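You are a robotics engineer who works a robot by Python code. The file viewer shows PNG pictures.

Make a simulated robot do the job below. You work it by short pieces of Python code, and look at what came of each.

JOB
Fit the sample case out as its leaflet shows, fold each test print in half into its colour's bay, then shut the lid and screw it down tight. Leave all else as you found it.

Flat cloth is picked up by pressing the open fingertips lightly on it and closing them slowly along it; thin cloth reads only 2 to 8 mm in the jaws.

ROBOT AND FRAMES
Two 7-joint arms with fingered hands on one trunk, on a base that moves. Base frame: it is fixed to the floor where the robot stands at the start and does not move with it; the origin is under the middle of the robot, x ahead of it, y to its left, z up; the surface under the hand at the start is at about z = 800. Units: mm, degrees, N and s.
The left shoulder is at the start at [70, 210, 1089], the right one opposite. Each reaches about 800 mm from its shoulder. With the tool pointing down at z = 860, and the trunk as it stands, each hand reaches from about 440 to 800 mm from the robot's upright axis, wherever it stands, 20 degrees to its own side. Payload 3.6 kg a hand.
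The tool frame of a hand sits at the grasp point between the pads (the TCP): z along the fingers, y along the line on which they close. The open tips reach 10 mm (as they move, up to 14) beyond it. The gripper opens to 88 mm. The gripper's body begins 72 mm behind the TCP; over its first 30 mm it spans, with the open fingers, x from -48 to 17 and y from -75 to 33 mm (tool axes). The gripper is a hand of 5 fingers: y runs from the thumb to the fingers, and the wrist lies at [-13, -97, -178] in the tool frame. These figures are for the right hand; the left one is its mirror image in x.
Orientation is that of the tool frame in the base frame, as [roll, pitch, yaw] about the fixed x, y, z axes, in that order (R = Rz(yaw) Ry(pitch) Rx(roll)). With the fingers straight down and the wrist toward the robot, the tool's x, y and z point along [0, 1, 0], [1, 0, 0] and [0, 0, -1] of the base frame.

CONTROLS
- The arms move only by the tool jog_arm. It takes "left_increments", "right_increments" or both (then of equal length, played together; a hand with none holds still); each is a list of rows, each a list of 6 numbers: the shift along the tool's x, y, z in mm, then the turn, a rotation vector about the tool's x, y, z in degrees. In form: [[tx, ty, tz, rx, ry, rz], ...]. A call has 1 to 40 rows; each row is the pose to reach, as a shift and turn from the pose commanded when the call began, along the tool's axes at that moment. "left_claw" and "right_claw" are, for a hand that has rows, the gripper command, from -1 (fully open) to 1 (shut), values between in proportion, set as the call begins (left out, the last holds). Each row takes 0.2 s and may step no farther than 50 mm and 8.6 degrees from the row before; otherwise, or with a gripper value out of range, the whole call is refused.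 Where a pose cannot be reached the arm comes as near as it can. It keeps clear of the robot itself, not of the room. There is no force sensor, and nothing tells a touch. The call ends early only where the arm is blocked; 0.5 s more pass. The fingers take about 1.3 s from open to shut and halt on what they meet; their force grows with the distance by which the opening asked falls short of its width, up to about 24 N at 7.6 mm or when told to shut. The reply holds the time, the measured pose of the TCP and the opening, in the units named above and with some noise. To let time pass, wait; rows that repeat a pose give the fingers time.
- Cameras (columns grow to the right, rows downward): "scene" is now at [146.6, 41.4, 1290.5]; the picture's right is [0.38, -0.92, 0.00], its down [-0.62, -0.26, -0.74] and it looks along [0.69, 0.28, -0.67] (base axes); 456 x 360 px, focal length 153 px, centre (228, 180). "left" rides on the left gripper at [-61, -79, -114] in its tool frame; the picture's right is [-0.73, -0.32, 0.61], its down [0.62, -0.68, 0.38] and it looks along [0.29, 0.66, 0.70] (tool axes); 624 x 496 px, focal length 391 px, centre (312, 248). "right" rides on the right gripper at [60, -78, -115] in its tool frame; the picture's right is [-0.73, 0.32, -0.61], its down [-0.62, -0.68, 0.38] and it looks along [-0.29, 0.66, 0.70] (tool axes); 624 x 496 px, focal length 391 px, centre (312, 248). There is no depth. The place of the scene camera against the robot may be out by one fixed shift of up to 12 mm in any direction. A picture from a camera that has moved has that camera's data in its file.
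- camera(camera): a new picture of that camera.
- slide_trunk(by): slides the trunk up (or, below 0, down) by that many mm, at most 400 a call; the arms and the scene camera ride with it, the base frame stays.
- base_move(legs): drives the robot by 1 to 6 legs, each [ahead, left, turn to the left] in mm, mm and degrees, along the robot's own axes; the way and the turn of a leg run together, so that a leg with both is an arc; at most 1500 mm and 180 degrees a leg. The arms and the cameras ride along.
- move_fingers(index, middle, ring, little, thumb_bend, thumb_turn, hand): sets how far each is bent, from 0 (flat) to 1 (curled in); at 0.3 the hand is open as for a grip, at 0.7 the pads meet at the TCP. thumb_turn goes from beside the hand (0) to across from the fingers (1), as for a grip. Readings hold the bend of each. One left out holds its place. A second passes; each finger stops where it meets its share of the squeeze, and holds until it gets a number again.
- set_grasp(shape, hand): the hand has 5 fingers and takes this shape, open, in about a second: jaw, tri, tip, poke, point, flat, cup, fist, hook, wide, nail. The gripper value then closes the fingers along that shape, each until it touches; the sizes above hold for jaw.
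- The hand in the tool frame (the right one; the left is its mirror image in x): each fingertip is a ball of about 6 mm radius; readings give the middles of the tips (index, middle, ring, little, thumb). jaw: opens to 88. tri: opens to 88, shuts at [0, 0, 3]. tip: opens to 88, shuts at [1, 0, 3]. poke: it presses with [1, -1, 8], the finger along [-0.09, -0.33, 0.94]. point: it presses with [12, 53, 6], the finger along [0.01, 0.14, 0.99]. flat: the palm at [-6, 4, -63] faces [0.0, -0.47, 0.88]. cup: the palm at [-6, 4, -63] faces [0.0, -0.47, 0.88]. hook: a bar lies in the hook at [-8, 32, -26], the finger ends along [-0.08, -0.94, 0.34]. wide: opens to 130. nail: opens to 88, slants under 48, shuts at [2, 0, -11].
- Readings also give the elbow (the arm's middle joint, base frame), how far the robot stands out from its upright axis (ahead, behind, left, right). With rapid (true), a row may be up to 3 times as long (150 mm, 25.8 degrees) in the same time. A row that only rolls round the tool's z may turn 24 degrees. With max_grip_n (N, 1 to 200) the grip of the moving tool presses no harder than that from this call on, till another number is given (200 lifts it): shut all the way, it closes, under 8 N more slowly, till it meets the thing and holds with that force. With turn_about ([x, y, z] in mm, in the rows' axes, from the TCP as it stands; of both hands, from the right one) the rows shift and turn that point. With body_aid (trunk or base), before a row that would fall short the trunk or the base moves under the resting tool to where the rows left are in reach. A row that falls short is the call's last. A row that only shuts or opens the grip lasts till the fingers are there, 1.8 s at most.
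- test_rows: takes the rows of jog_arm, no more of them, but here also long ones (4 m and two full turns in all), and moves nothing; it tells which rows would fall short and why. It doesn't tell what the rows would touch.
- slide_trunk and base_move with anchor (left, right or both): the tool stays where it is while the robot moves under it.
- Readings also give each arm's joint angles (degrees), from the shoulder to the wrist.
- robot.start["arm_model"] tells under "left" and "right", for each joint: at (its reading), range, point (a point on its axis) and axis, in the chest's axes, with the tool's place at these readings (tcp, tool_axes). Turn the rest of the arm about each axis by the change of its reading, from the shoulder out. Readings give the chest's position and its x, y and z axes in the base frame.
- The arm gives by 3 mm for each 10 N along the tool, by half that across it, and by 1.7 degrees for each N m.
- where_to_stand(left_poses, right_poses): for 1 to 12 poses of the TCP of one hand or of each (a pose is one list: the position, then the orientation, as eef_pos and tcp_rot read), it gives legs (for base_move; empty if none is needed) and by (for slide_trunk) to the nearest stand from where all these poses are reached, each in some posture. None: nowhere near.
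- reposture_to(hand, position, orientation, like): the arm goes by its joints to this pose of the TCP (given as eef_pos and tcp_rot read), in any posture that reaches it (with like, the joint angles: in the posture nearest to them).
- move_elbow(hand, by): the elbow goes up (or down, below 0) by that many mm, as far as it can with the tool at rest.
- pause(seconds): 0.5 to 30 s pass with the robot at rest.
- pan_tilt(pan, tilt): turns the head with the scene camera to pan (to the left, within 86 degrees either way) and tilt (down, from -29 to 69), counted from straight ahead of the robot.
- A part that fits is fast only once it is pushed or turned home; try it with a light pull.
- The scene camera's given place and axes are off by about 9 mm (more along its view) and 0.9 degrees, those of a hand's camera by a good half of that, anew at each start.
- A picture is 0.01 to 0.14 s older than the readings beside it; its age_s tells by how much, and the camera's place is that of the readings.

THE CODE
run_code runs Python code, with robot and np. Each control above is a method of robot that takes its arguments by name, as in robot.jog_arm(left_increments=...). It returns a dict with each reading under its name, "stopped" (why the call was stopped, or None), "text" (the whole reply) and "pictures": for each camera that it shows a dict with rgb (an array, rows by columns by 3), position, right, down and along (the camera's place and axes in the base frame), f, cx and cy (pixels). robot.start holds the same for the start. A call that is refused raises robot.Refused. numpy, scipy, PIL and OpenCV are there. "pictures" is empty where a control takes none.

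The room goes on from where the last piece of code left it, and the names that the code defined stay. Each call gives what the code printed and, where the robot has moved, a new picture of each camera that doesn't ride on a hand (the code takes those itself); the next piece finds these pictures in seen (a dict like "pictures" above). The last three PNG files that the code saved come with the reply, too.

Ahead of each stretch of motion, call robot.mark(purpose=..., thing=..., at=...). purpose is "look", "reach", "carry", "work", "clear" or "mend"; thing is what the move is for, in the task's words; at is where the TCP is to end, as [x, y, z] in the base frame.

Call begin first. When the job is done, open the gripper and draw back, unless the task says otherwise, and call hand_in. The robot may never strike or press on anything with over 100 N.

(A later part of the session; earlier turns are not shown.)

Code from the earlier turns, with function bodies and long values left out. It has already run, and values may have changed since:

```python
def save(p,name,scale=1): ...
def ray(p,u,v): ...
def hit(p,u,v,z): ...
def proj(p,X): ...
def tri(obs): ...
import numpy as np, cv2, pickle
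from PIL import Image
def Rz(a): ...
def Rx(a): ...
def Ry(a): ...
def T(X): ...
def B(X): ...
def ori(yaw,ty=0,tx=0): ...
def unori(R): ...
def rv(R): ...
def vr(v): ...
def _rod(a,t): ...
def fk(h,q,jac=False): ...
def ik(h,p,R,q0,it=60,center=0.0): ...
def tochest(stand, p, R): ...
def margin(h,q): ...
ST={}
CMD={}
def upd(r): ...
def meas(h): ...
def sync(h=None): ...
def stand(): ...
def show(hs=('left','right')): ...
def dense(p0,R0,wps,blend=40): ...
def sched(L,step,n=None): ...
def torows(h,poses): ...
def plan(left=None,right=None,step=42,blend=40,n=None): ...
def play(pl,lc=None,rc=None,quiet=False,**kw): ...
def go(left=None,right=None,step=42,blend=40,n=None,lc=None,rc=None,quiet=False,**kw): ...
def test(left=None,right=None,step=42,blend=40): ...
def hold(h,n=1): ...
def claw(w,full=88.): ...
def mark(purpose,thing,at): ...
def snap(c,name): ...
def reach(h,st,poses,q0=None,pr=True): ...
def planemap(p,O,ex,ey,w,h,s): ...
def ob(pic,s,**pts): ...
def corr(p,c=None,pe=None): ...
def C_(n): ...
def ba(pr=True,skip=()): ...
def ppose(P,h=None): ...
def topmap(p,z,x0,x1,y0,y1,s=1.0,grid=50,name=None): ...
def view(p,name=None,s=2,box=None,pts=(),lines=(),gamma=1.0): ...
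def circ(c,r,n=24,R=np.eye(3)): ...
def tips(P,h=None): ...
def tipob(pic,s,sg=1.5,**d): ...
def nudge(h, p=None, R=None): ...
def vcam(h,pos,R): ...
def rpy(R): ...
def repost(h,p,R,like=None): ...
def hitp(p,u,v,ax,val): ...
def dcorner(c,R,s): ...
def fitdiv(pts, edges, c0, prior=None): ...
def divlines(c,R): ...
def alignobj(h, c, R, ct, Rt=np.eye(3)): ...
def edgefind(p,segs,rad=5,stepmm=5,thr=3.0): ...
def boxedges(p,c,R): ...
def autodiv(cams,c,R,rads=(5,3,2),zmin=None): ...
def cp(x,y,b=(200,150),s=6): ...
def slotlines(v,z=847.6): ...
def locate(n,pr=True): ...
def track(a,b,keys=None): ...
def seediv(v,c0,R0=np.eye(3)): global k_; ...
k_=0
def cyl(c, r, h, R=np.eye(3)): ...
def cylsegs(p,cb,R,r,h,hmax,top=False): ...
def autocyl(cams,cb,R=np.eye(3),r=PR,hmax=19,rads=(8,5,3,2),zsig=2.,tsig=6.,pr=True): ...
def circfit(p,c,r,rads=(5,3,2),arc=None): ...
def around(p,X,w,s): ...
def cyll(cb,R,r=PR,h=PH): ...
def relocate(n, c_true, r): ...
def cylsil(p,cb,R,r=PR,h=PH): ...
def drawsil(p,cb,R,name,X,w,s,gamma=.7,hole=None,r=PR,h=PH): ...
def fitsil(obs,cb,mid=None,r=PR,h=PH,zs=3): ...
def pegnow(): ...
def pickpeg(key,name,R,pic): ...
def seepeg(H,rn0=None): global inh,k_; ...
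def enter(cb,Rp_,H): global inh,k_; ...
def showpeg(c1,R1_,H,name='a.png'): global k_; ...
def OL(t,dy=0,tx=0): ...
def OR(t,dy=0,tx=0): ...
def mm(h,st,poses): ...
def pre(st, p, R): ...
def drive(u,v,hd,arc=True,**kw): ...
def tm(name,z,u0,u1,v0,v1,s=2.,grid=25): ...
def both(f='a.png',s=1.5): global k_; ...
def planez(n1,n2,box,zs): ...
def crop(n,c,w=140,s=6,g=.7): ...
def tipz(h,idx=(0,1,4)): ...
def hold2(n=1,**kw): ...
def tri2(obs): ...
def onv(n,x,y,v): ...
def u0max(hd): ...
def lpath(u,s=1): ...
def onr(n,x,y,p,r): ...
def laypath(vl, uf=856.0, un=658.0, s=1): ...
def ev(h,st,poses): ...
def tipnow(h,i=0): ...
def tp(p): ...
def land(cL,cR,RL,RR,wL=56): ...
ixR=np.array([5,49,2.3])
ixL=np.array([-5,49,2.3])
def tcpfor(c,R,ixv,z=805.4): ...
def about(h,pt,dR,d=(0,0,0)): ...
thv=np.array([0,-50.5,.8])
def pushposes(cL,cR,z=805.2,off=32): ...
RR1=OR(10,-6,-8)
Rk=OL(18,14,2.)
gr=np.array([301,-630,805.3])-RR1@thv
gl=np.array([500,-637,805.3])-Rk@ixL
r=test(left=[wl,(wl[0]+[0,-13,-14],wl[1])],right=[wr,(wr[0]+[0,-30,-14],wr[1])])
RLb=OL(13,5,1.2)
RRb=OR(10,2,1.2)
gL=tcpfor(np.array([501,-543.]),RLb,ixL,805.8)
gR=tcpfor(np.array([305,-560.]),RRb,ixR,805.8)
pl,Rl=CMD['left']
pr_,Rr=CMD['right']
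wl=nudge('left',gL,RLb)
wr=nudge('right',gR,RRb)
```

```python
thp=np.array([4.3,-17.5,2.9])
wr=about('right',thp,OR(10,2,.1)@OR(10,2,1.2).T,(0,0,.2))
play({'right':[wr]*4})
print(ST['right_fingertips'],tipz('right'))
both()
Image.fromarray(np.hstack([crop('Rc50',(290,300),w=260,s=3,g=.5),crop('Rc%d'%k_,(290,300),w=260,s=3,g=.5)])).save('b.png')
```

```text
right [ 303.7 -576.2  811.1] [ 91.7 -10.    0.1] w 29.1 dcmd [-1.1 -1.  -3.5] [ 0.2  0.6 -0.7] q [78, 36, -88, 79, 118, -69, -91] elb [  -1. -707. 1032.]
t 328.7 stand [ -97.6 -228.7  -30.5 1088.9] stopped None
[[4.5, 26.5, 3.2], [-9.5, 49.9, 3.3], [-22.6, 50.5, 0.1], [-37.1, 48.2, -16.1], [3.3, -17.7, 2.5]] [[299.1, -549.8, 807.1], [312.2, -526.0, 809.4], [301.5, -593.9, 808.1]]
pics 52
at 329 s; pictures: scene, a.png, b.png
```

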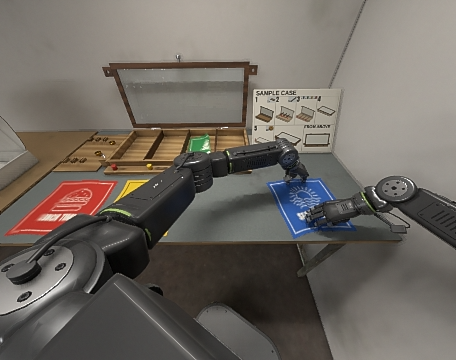

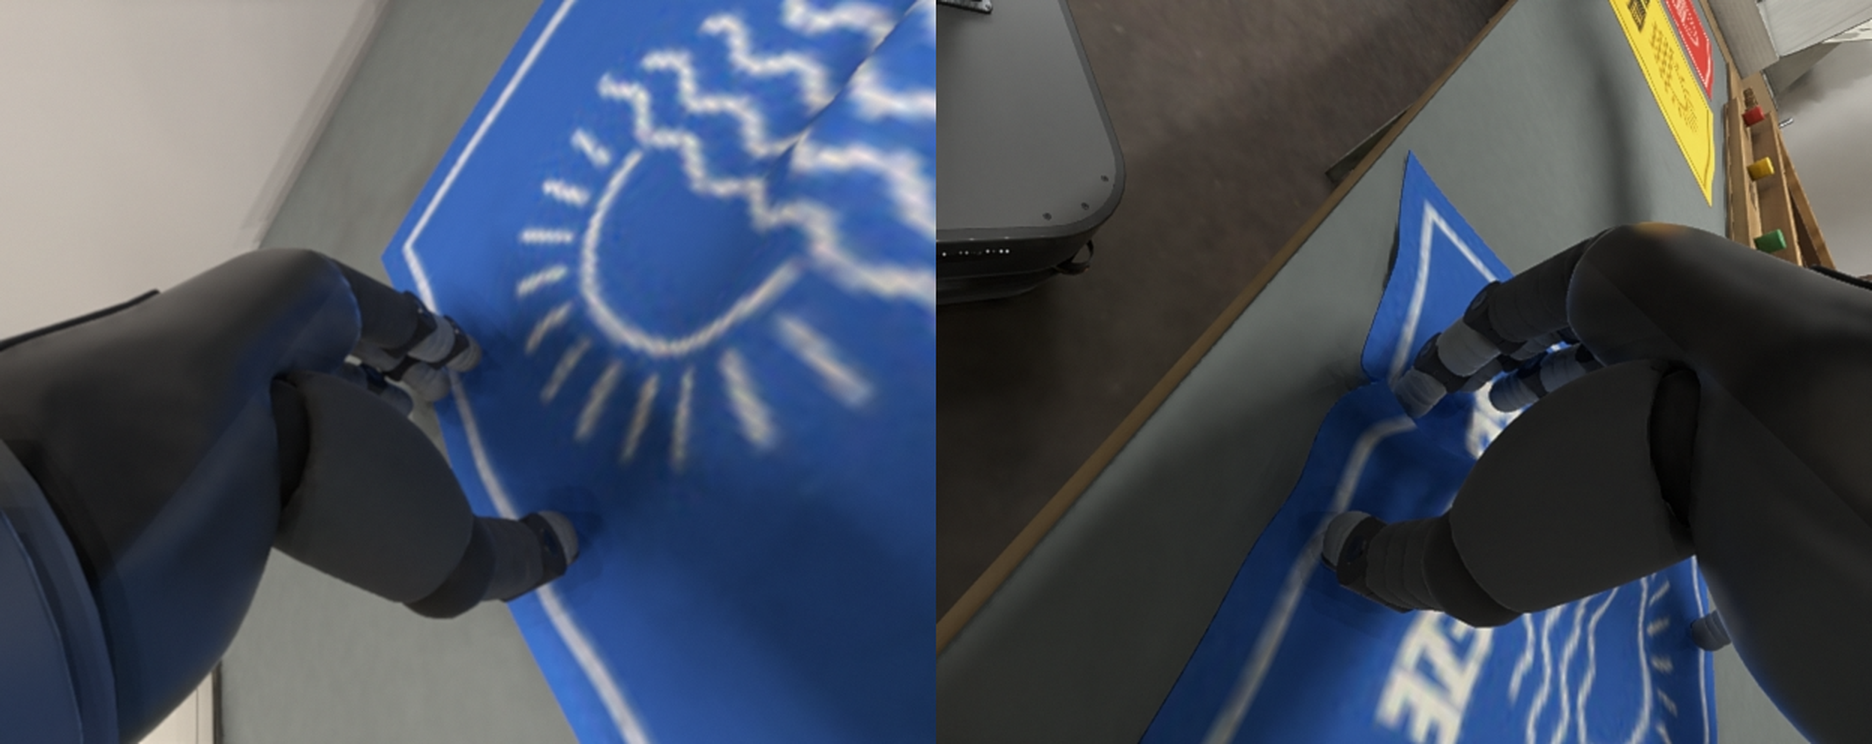

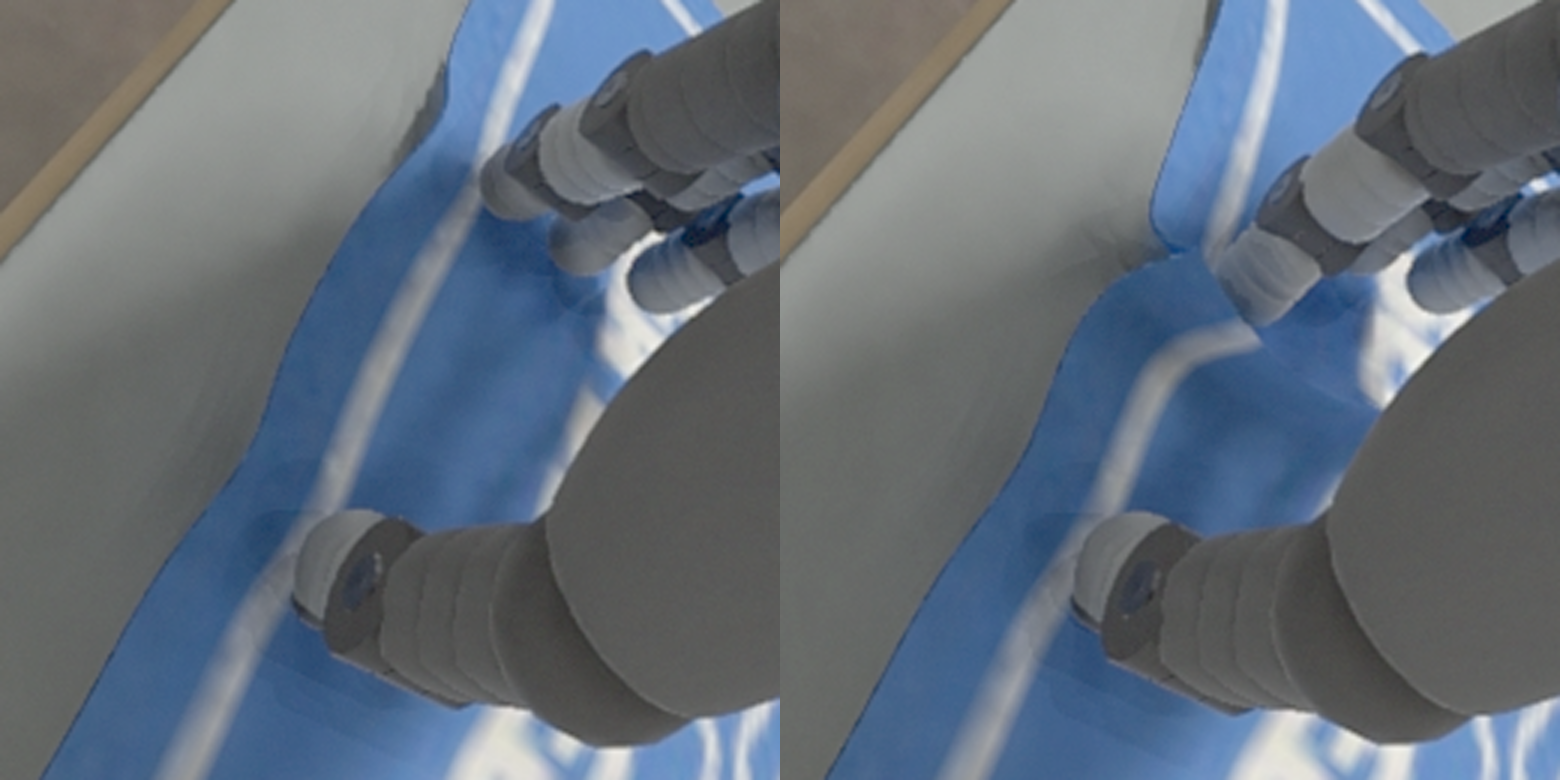

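```python
wr=about('right',thp,OR(10,2,-.7)@OR(10,2,.1).T,(0,0,0))
pl,Rl=CMD['left']
wl=about('left',np.array([-3.5,-17,3.5]),OL(13,5,.8)@OL(13,5,1.3).T,(0,0,-1.2))
play({'left':[wl],'right':[wr]},quiet=True)
upd(robot.move_fingers(index=.66,middle=.66,ring=.66,little=.66,hand='right'))
print(ST['right_fingertips'],tipz('right'))
print(tipz('left'))
upd(robot.move_fingers(index=.52,hand='left'))
print(ST['left_fingertips'],tipz('left')); print(ST['right_fingertips'],tipz('right'))
both()
```

```text
[[5.1, 6.1, 1.9], [-9.7, 11.4, 3.1], [-23.6, 10.9, 1.1], [-39.8, 25.4, -8.1], [3.5, -15.9, 2.4]] [[300.4, -569.9, 808.2], [315.0, -564.1, 809.7], [302.8, -591.8, 807.7]]
[[500.8, -576.5, 806.6], [515.1, -575.6, 809.3], [496.3, -507.8, 808.3]]
[[-5.4, 41.7, 5.3], [9.7, 50.0, 3.8], [23.2, 50.8, 0.4], [35.7, 47.4, -16.2], [-5.6, -15.2, 3.2]] [[500.0, -568.8, 804.7], [515.1, -575.8, 809.5], [494.1, -512.3, 807.3]]
[[4.8, 9.9, 2.6], [-8.7, 10.1, 2.5], [-23.6, 10.9, 1.1], [-39.8, 25.4, -8.1], [3.6, -16.1, 3.6]] [[300.7, -566.2, 807.6], [314.0, -565.6, 810.1], [302.9, -592.1, 806.6]]
pics 53
at 332 s; pictures: scene, a.png
```

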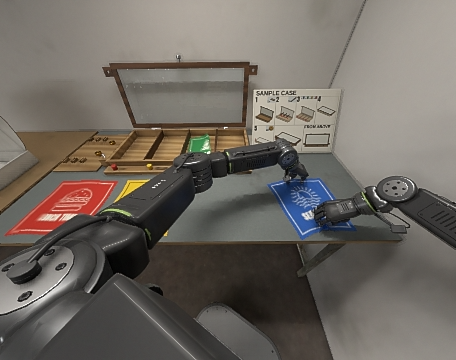

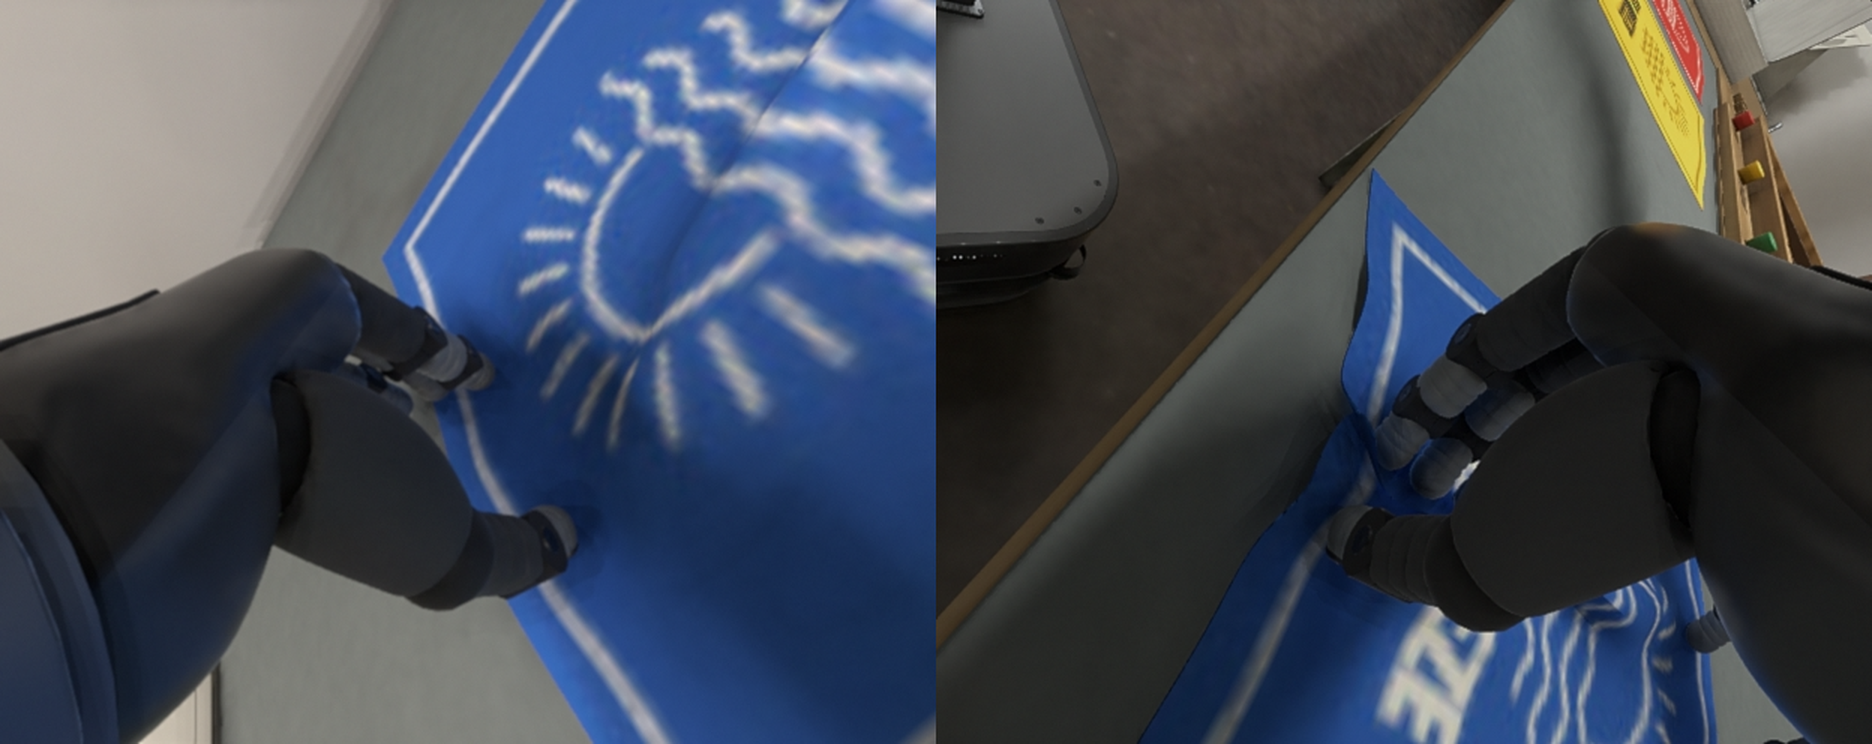

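```python
thpL=np.array([-4.5,-16.5,3.3])
wl=about('left',thpL,OL(13,5,-.6)@OL(13,5,.8).T,(0,0,.3))
play({'left':[wl]*4})
print(ST['left_fingertips'],tipz('left'))
both()
Image.fromarray(np.hstack([crop('Lc%d'%k_,(370,300),w=220,s=4,g=.6),crop('Rc%d'%k_,(300,300),w=220,s=4,g=.5)])).save('b.png')
```

```text
left [ 501.1 -527.1  813. ] [-85.2  12.8  -0.4] w 41.9 dcmd [ 0.4  6.3 -2.3] [ 0.5  0.4 -0.3] q [72, 20, -77, 64, 68, -50, -15] elb [ 354. -160. 1005.]
t 333.6 stand [ -97.6 -228.6  -30.5 1088.9] stopped None
[[-6.3, 39.7, 4.8], [9.7, 50.0, 3.8], [23.2, 50.8, 0.4], [35.7, 47.4, -16.2], [-4.3, -17.9, 2.6]] [[499.3, -567.2, 807.2], [515.5, -576.1, 811.8], [496.0, -509.6, 809.4]]
pics 54
at 334 s; pictures: scene, a.png, b.png
```

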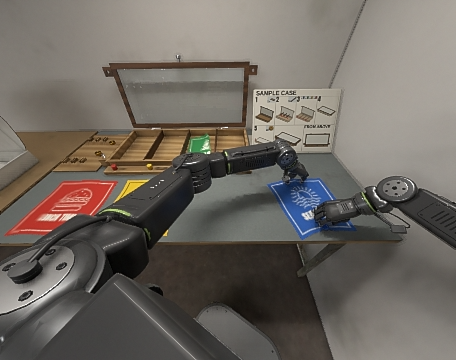

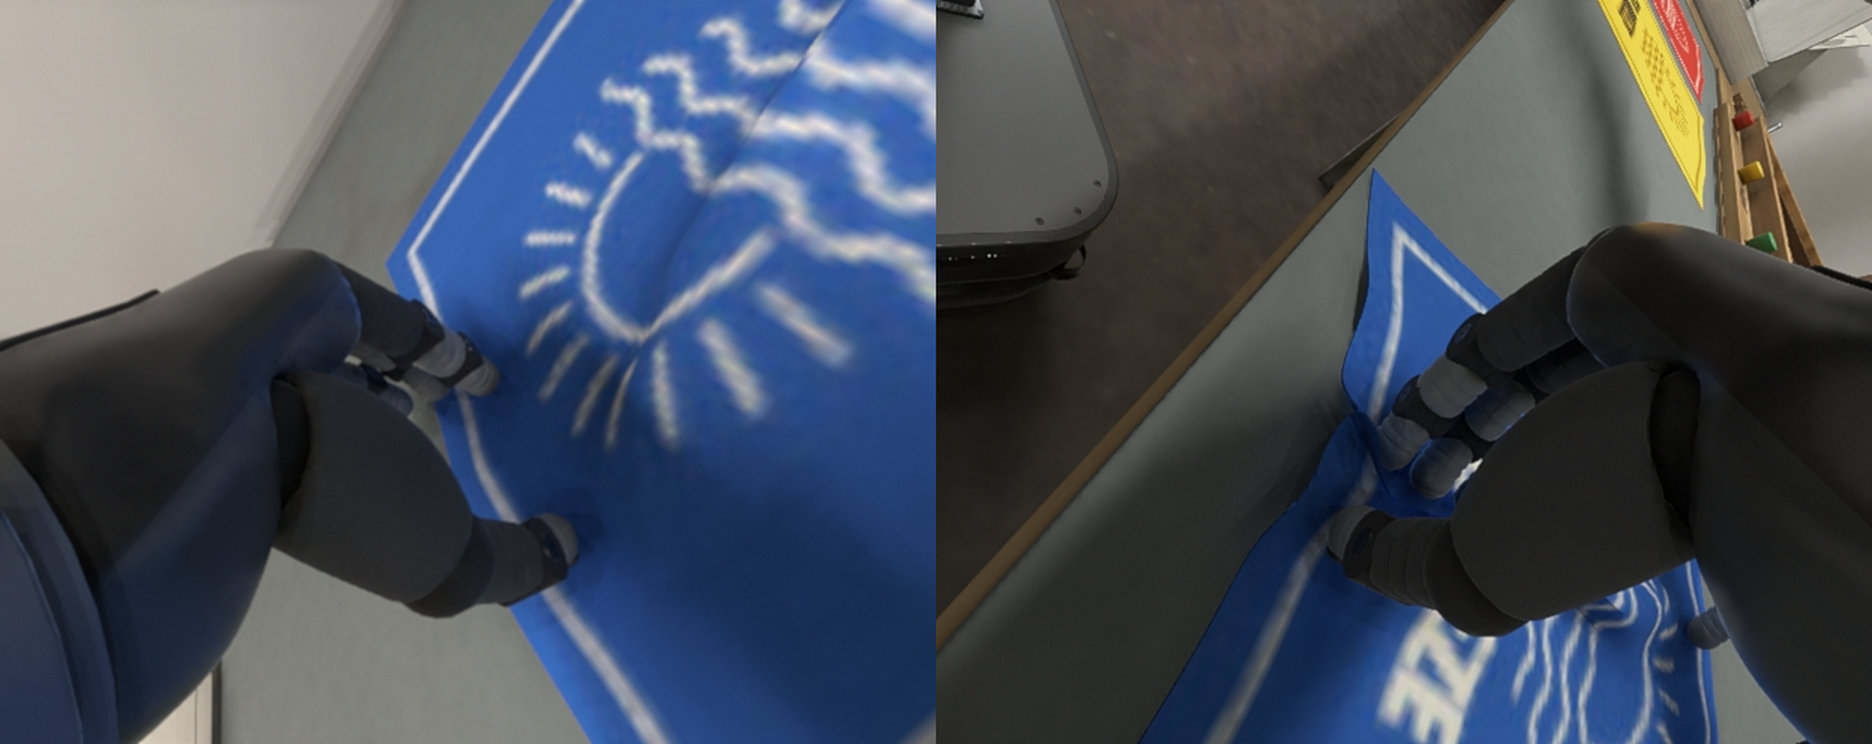

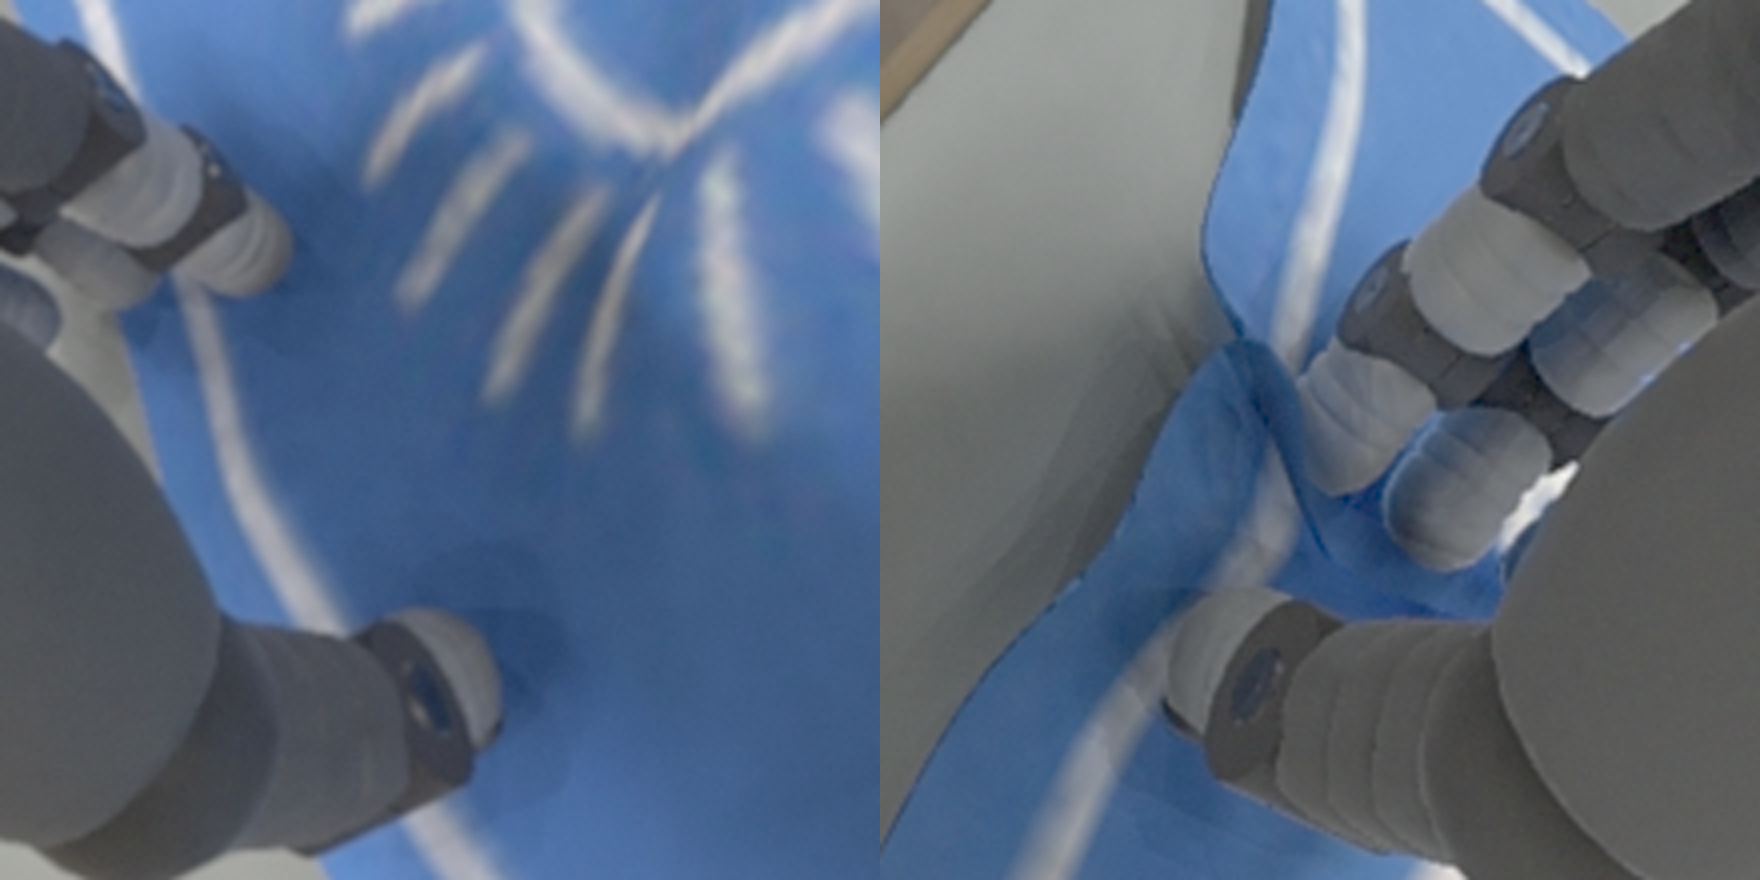

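```python
wl=about('left',thpL,OL(13,5,-1.8)@OL(13,5,-.6).T,(0,0,-.2))
play({'left':[wl]},quiet=True)
upd(robot.move_fingers(index=.56,hand='left'))
print(ST['left_fingertips'],tipz('left'))
both()
```

```text
[[-4.6, 21.4, 3.6], [9.7, 50.0, 3.8], [23.2, 50.8, 0.4], [35.7, 47.4, -16.2], [-4.3, -17.9, 2.6]] [[498.8, -549.1, 809.5], [514.9, -576.4, 813.4], [495.9, -509.9, 809.4]]
pics 55
at 335 s; pictures: scene, a.png
```

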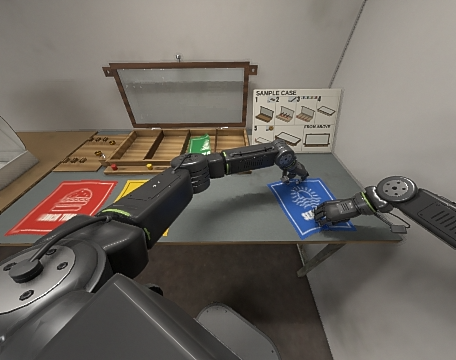

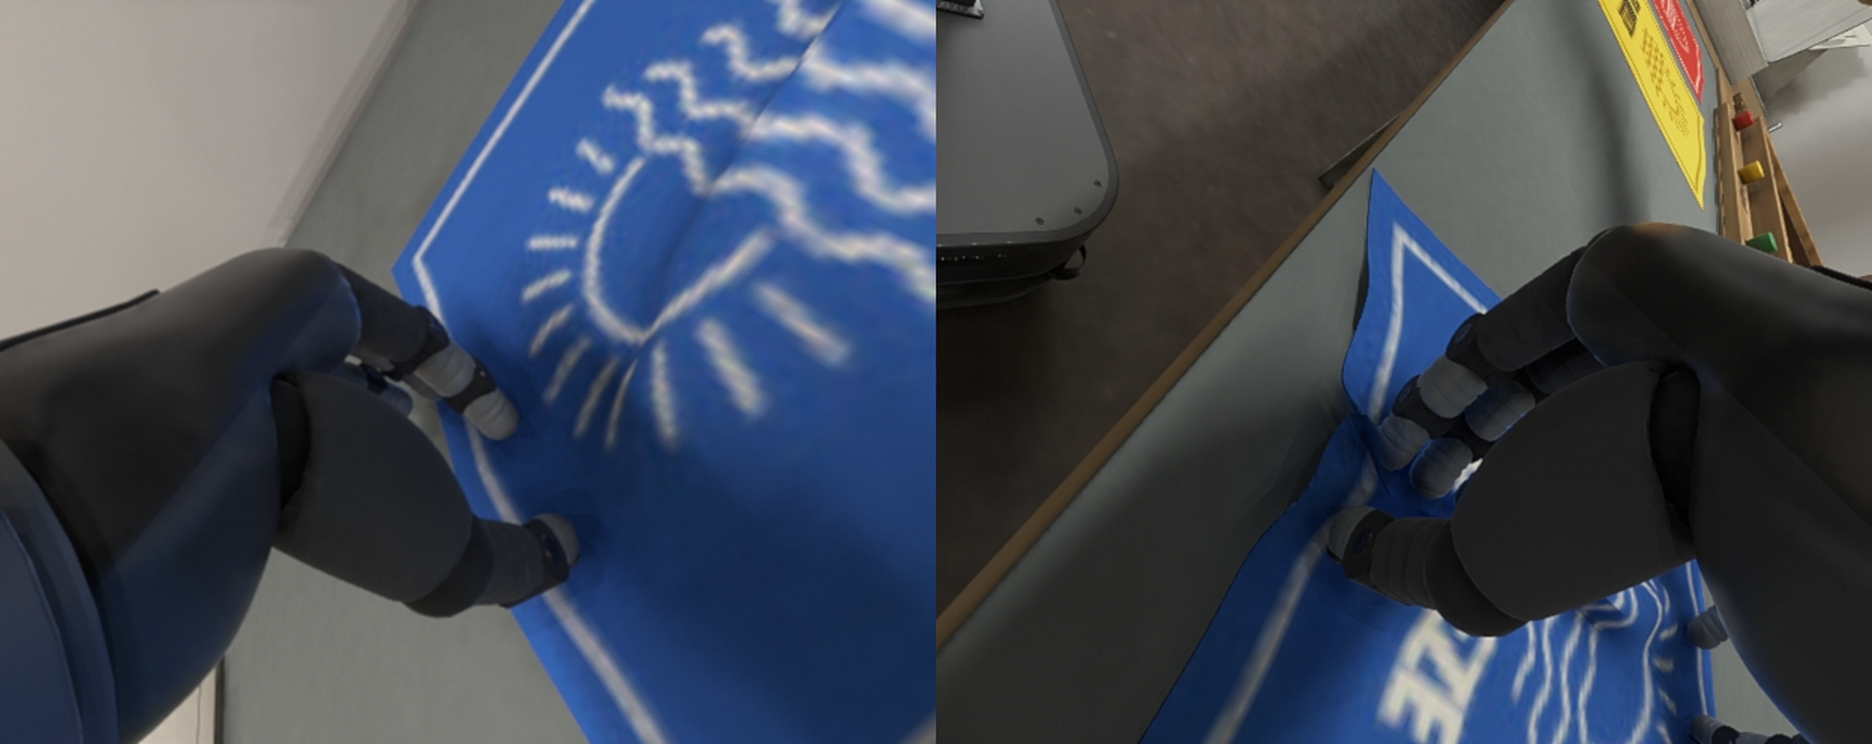

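```python
upd(robot.move_fingers(index=.3,hand='left'))
RLb=OL(13,5,2.6)
gl=np.array([500,-578,805.2])-RLb@np.array([-5,49.5,2.6])
wl=nudge('left',gl,RLb); n=7
play({'left':[(wl[0]+[0,0,1.5],wl[1]),wl,wl]+[(wl[0]+np.array([-3,34,0])*(k+1)/n,wl[1]) for k in range(n)]})
print(ST['left_fingertips'],tipz('left'))
both()
Image.fromarray(tm('Sc%d'%k_,801,250,600,-700,-375)).save('b.png')
```

```text
left [ 496.  -497.4  810.9] [-84.9  13.1   2.3] w 53.6 dcmd [-0.3  3.2 -2.1] [ 0.   0.4 -0.4] q [72, 25, -77, 72, 66, -53, -11] elb [ 359. -131. 1005.]
t 339.0 stand [ -97.9 -228.5  -30.5 1088.9] stopped None
[[-5.6, 52.7, 1.6], [8.6, 51.3, 2.9], [23.2, 50.8, 0.4], [35.7, 47.4, -16.2], [-4.4, -16.2, 2.4]] [[496.0, -550.2, 806.0], [510.0, -547.5, 808.0], [490.6, -481.5, 808.2]]
pics 56
at 339 s; pictures: scene, a.png, b.png
```

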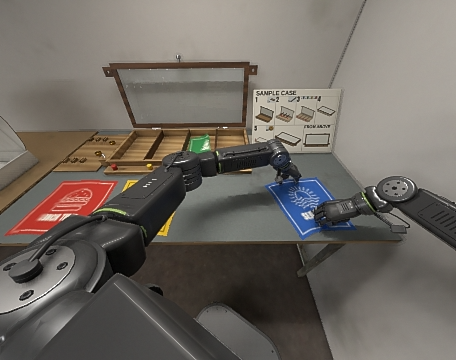

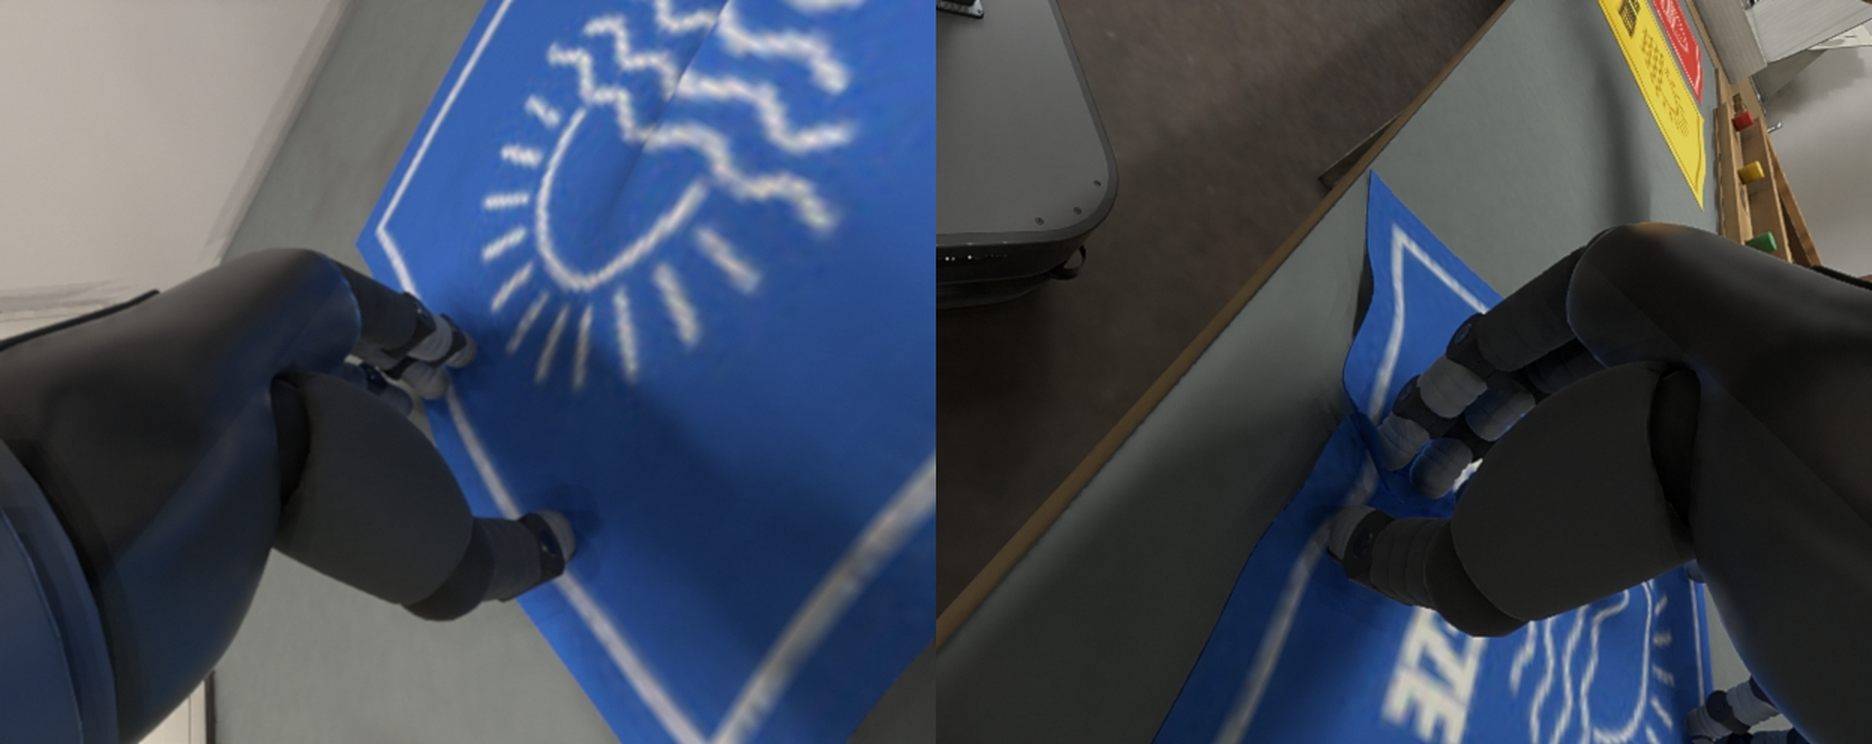

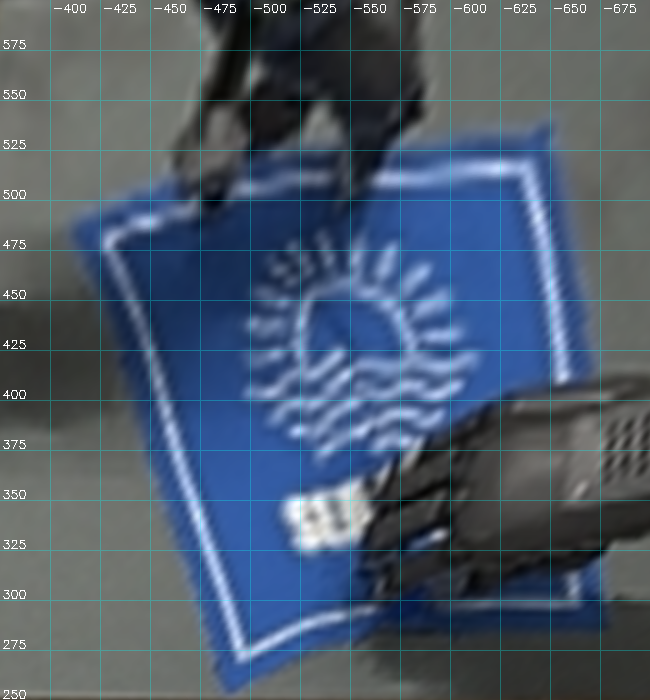

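```python
pl,Rl=CMD['left']; pr_,Rr=CMD['right']
play({'right':[(pr_+[0,0,.5],Rr)]*3},rc=1,quiet=True)
print(ST['right_fingertips'],ST['right_width'])
snap('right','R60')
wl=nudge('left',np.array([497,-536,842.]),OL(13,8,-1))
dz=[3,8,16,26,36,45]
Lw=[(pl+[0,0,8],Rl),(pl+[0,-3,20],Rl)]+[(pl+(wl[0]-pl)*[f,f,1],wl[1] if f>.6 else Rl) for f in (.35,.6,.85,1)]
play({'left':Lw,'right':[(pr_+[0,0,d],Rr) for d in dz]},lc=-1)
print(ST['right_fingertips'],ST['right_width'])
both()
Image.fromarray(tm('Sc%d'%k_,801,250,600,-700,-375)).save('b.png')
```

```text
[[5.1, 4.8, 4.1], [-9.3, 1.9, 3.3], [-22.7, -2.1, -0.2], [-35.6, 18.0, -10.5], [-2.1, -11.0, 4.2]] 0.0
left [ 497.8 -532.7  841.1] [-82.   13.2  -0.8] w 81.1 dcmd [ 0.5  6.9 -3.1] [ 0.2  0.2 -0.4] q [74, 20, -76, 67, 64, -53, -8] elb [ 354. -161. 1016.]
right [ 304.3 -576.9  853.7] [91.7 -9.9 -0.7] w 0.0 dcmd [-0.5 -1.7 -6.1] [ 0.2  0.7 -0.7] q [82, 37, -88, 80, 121, -72, -89] elb [  -3. -712. 1052.]
t 342.1 stand [ -96.1 -228.   -30.5 1088.5] stopped None
[[6.1, 0.9, 3.2], [-10.8, 2.5, 4.8], [-22.7, -2.1, -0.2], [-34.9, 0.2, -9.5], [-1.6, -5.9, 2.3]] 0.0
pics 57
at 342 s; pictures: scene, a.png, b.png
```

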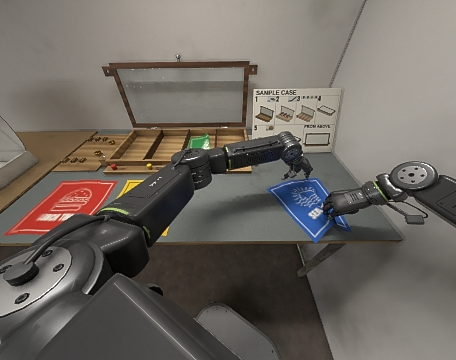

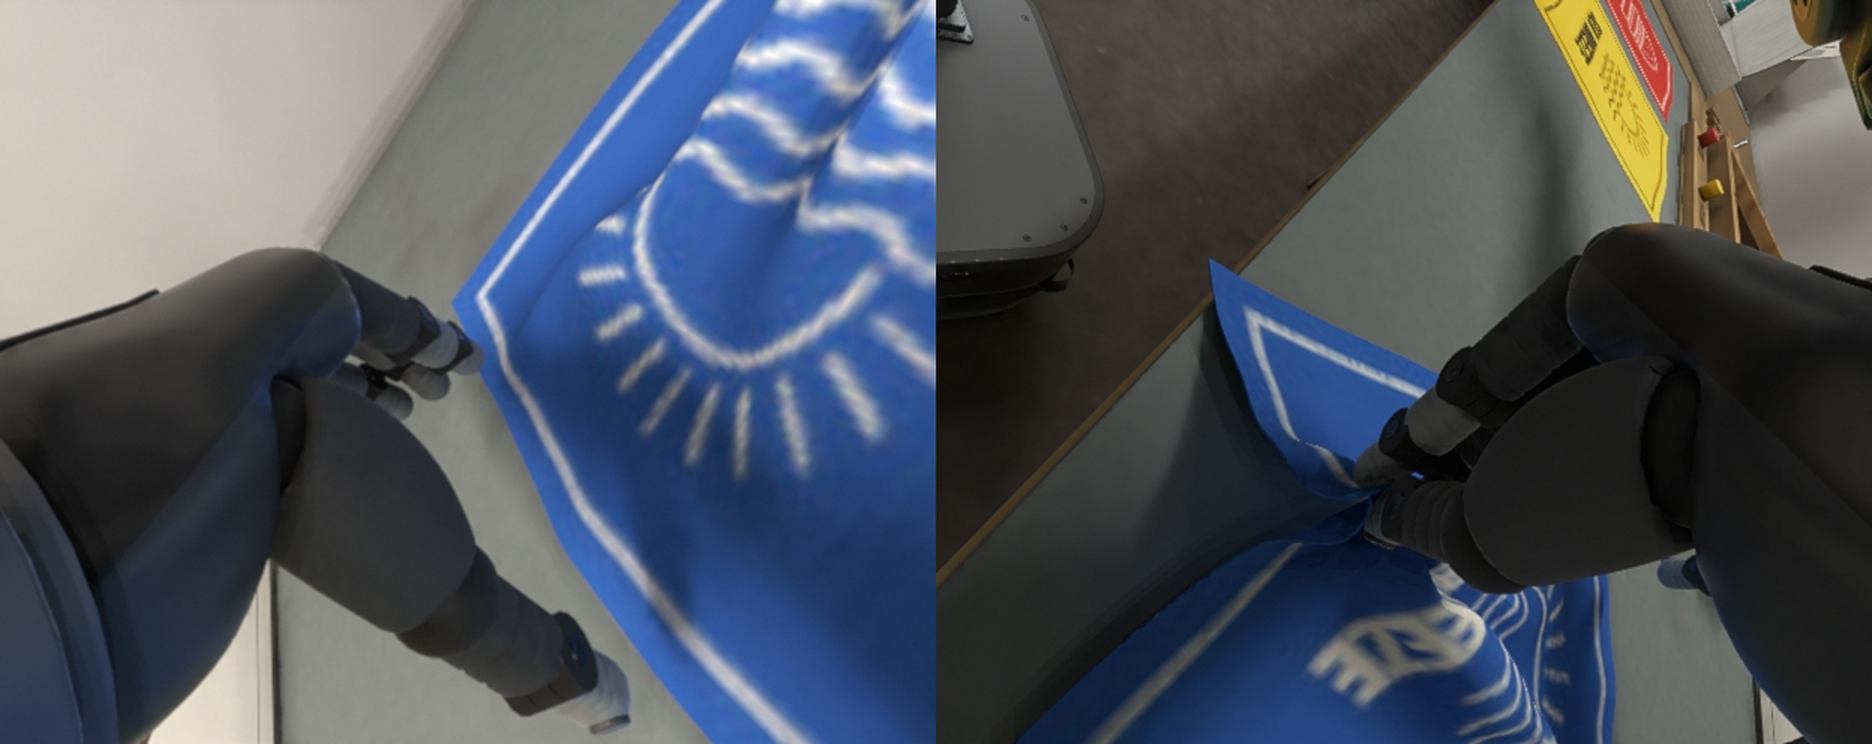

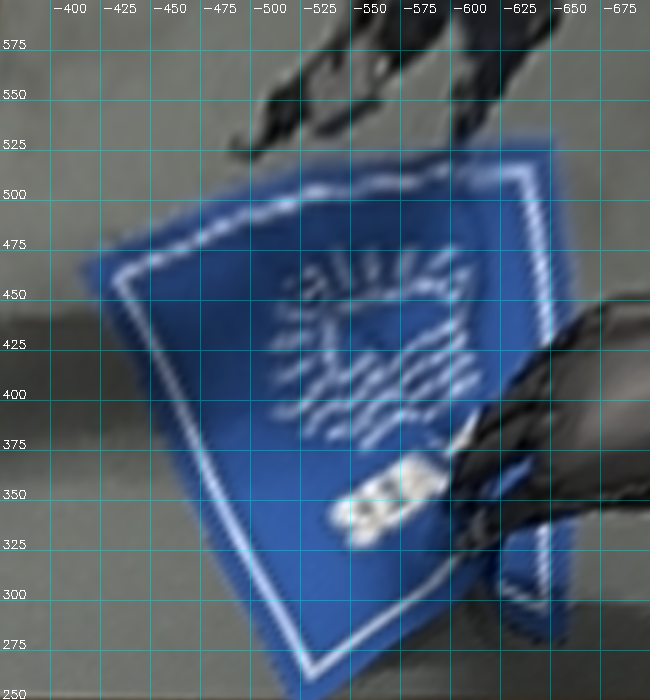

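```python
a=tm('Lc%d'%k_,801,400,560,-680,-420,s=4,grid=20); b=tm('Rc%d'%k_,801,400,560,-680,-420,s=4,grid=20)
Image.fromarray((255*(np.vstack([a,b])/255.)**.7).astype(np.uint8)).save('a.png')
```

```text
at 342 s; pictures: a.png
```

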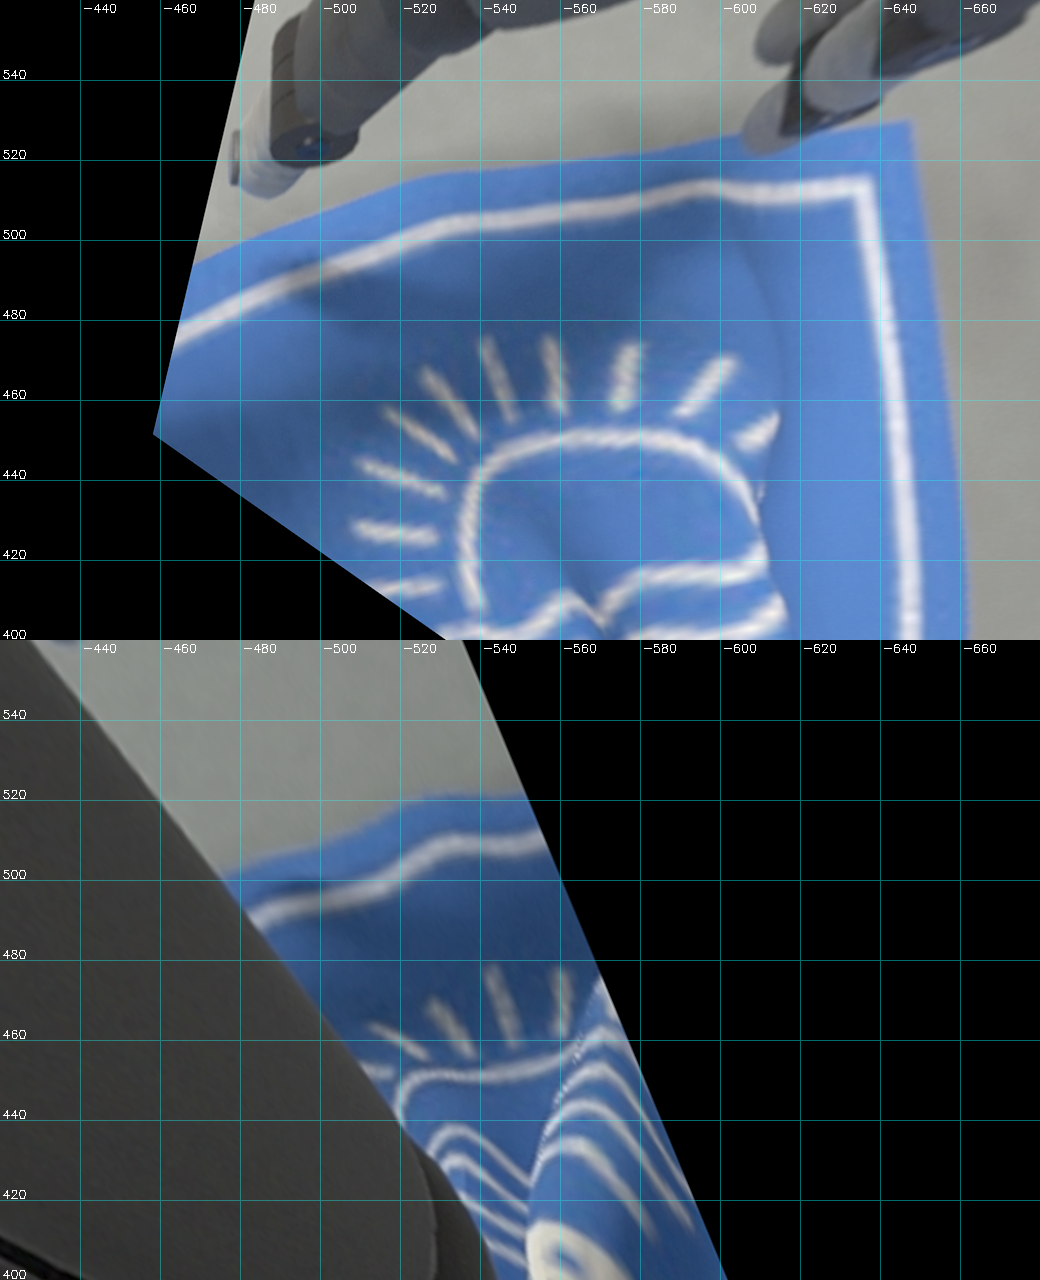

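```python
mark('reach','blue print',[489,-537,808])
RLb=OL(12,14,-1.3); gL=np.array([489,-537,807.8])
wl=nudge('left',gL+[0,0,8],RLb); go(left=[wl],step=14,quiet=True)
wl=nudge('left',gL-[0,0,.8],RLb); play({'left':[(wl[0]+[0,0,3],wl[1]),wl]},quiet=True)
z=meas('left')[0][2]; print(z,tipz('left'))
if z>808.4:
    p,R=CMD['left']; play({'left':[(p-[0,0,z-807.8],R)]},quiet=True); print(meas('left')[0],tipz('left'))
mark('work','blue print',gL)
play({'left':[CMD['left']]},lc=claw(58))
print(ST['left_fingertips'],tipz('left'))
both()
```

```text
809.3 [[497.7, -584.7, 806.7], [510.5, -584.2, 809.5], [478.1, -487.6, 807.5]]
[ 489.12 -537.38  809.1 ] [[496.7, -585.2, 807.2], [509.4, -582.6, 808.6], [477.6, -488.3, 807.6]]
left [ 488.  -536.5  809.2] [-75.9  11.9  -1.3] w 69.4 dcmd [-1.7  7.3  0.1] [ 0.4  0.4 -0.3] q [72, 19, -78, 68, 58, -51, 3] elb [ 351. -164. 1000.]
t 346.1 stand [ -97.3 -227.1  -30.5 1089.1] stopped None
[[-4.5, 39.7, 2.7], [8.1, 35.6, 3.3], [22.3, 35.6, 0.3], [34.6, 33.6, -9.8], [1.0, -45.9, 2.2]] [[493.8, -576.1, 806.5], [504.9, -569.1, 808.4], [478.4, -491.7, 806.2]]
pics 58
at 346 s; pictures: scene, a.png
```

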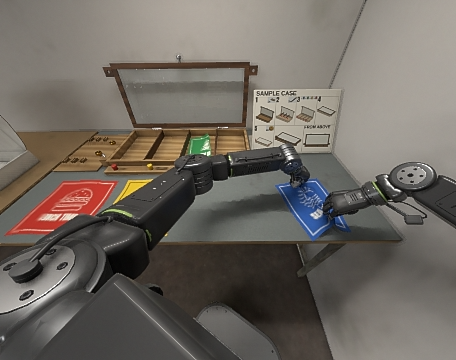

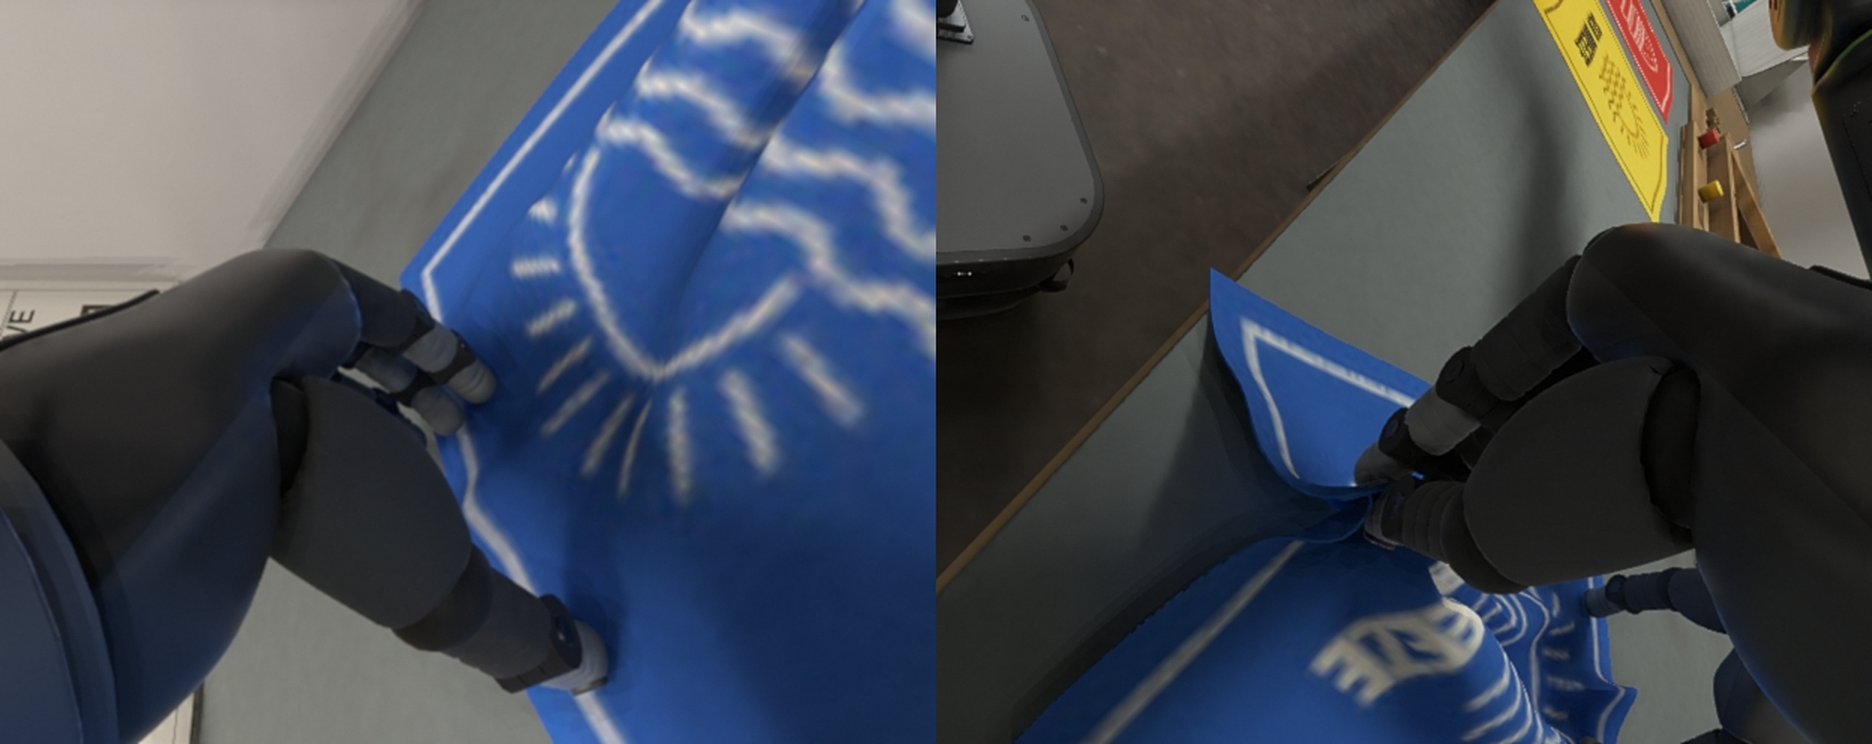

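```python
p,R=CMD['left']
play({'left':[(p+[0,0,1.5],R)]*2},lc=claw(38))
print(ST['left_fingertips'],tipz('left'))
both()
```

```text
left [ 488.  -536.9  808.9] [-75.9  11.9  -1.6] w 56.1 dcmd [-1.7  6.9 -1.7] [ 0.1  0.3 -0.4] q [72, 19, -78, 68, 58, -51, 3] elb [ 351. -164. 1000.]
t 348.8 stand [ -98.2 -226.6  -30.5 1089.5] stopped None
[[-5.5, 35.1, 2.9], [8.6, 35.0, 3.6], [23.5, 35.1, 0.2], [35.7, 35.7, -11.0], [2.0, -35.1, 2.2]] [[491.7, -572.2, 805.9], [505.2, -568.7, 808.1], [482.0, -502.3, 806.2]]
pics 59
at 349 s; pictures: scene, a.png
```

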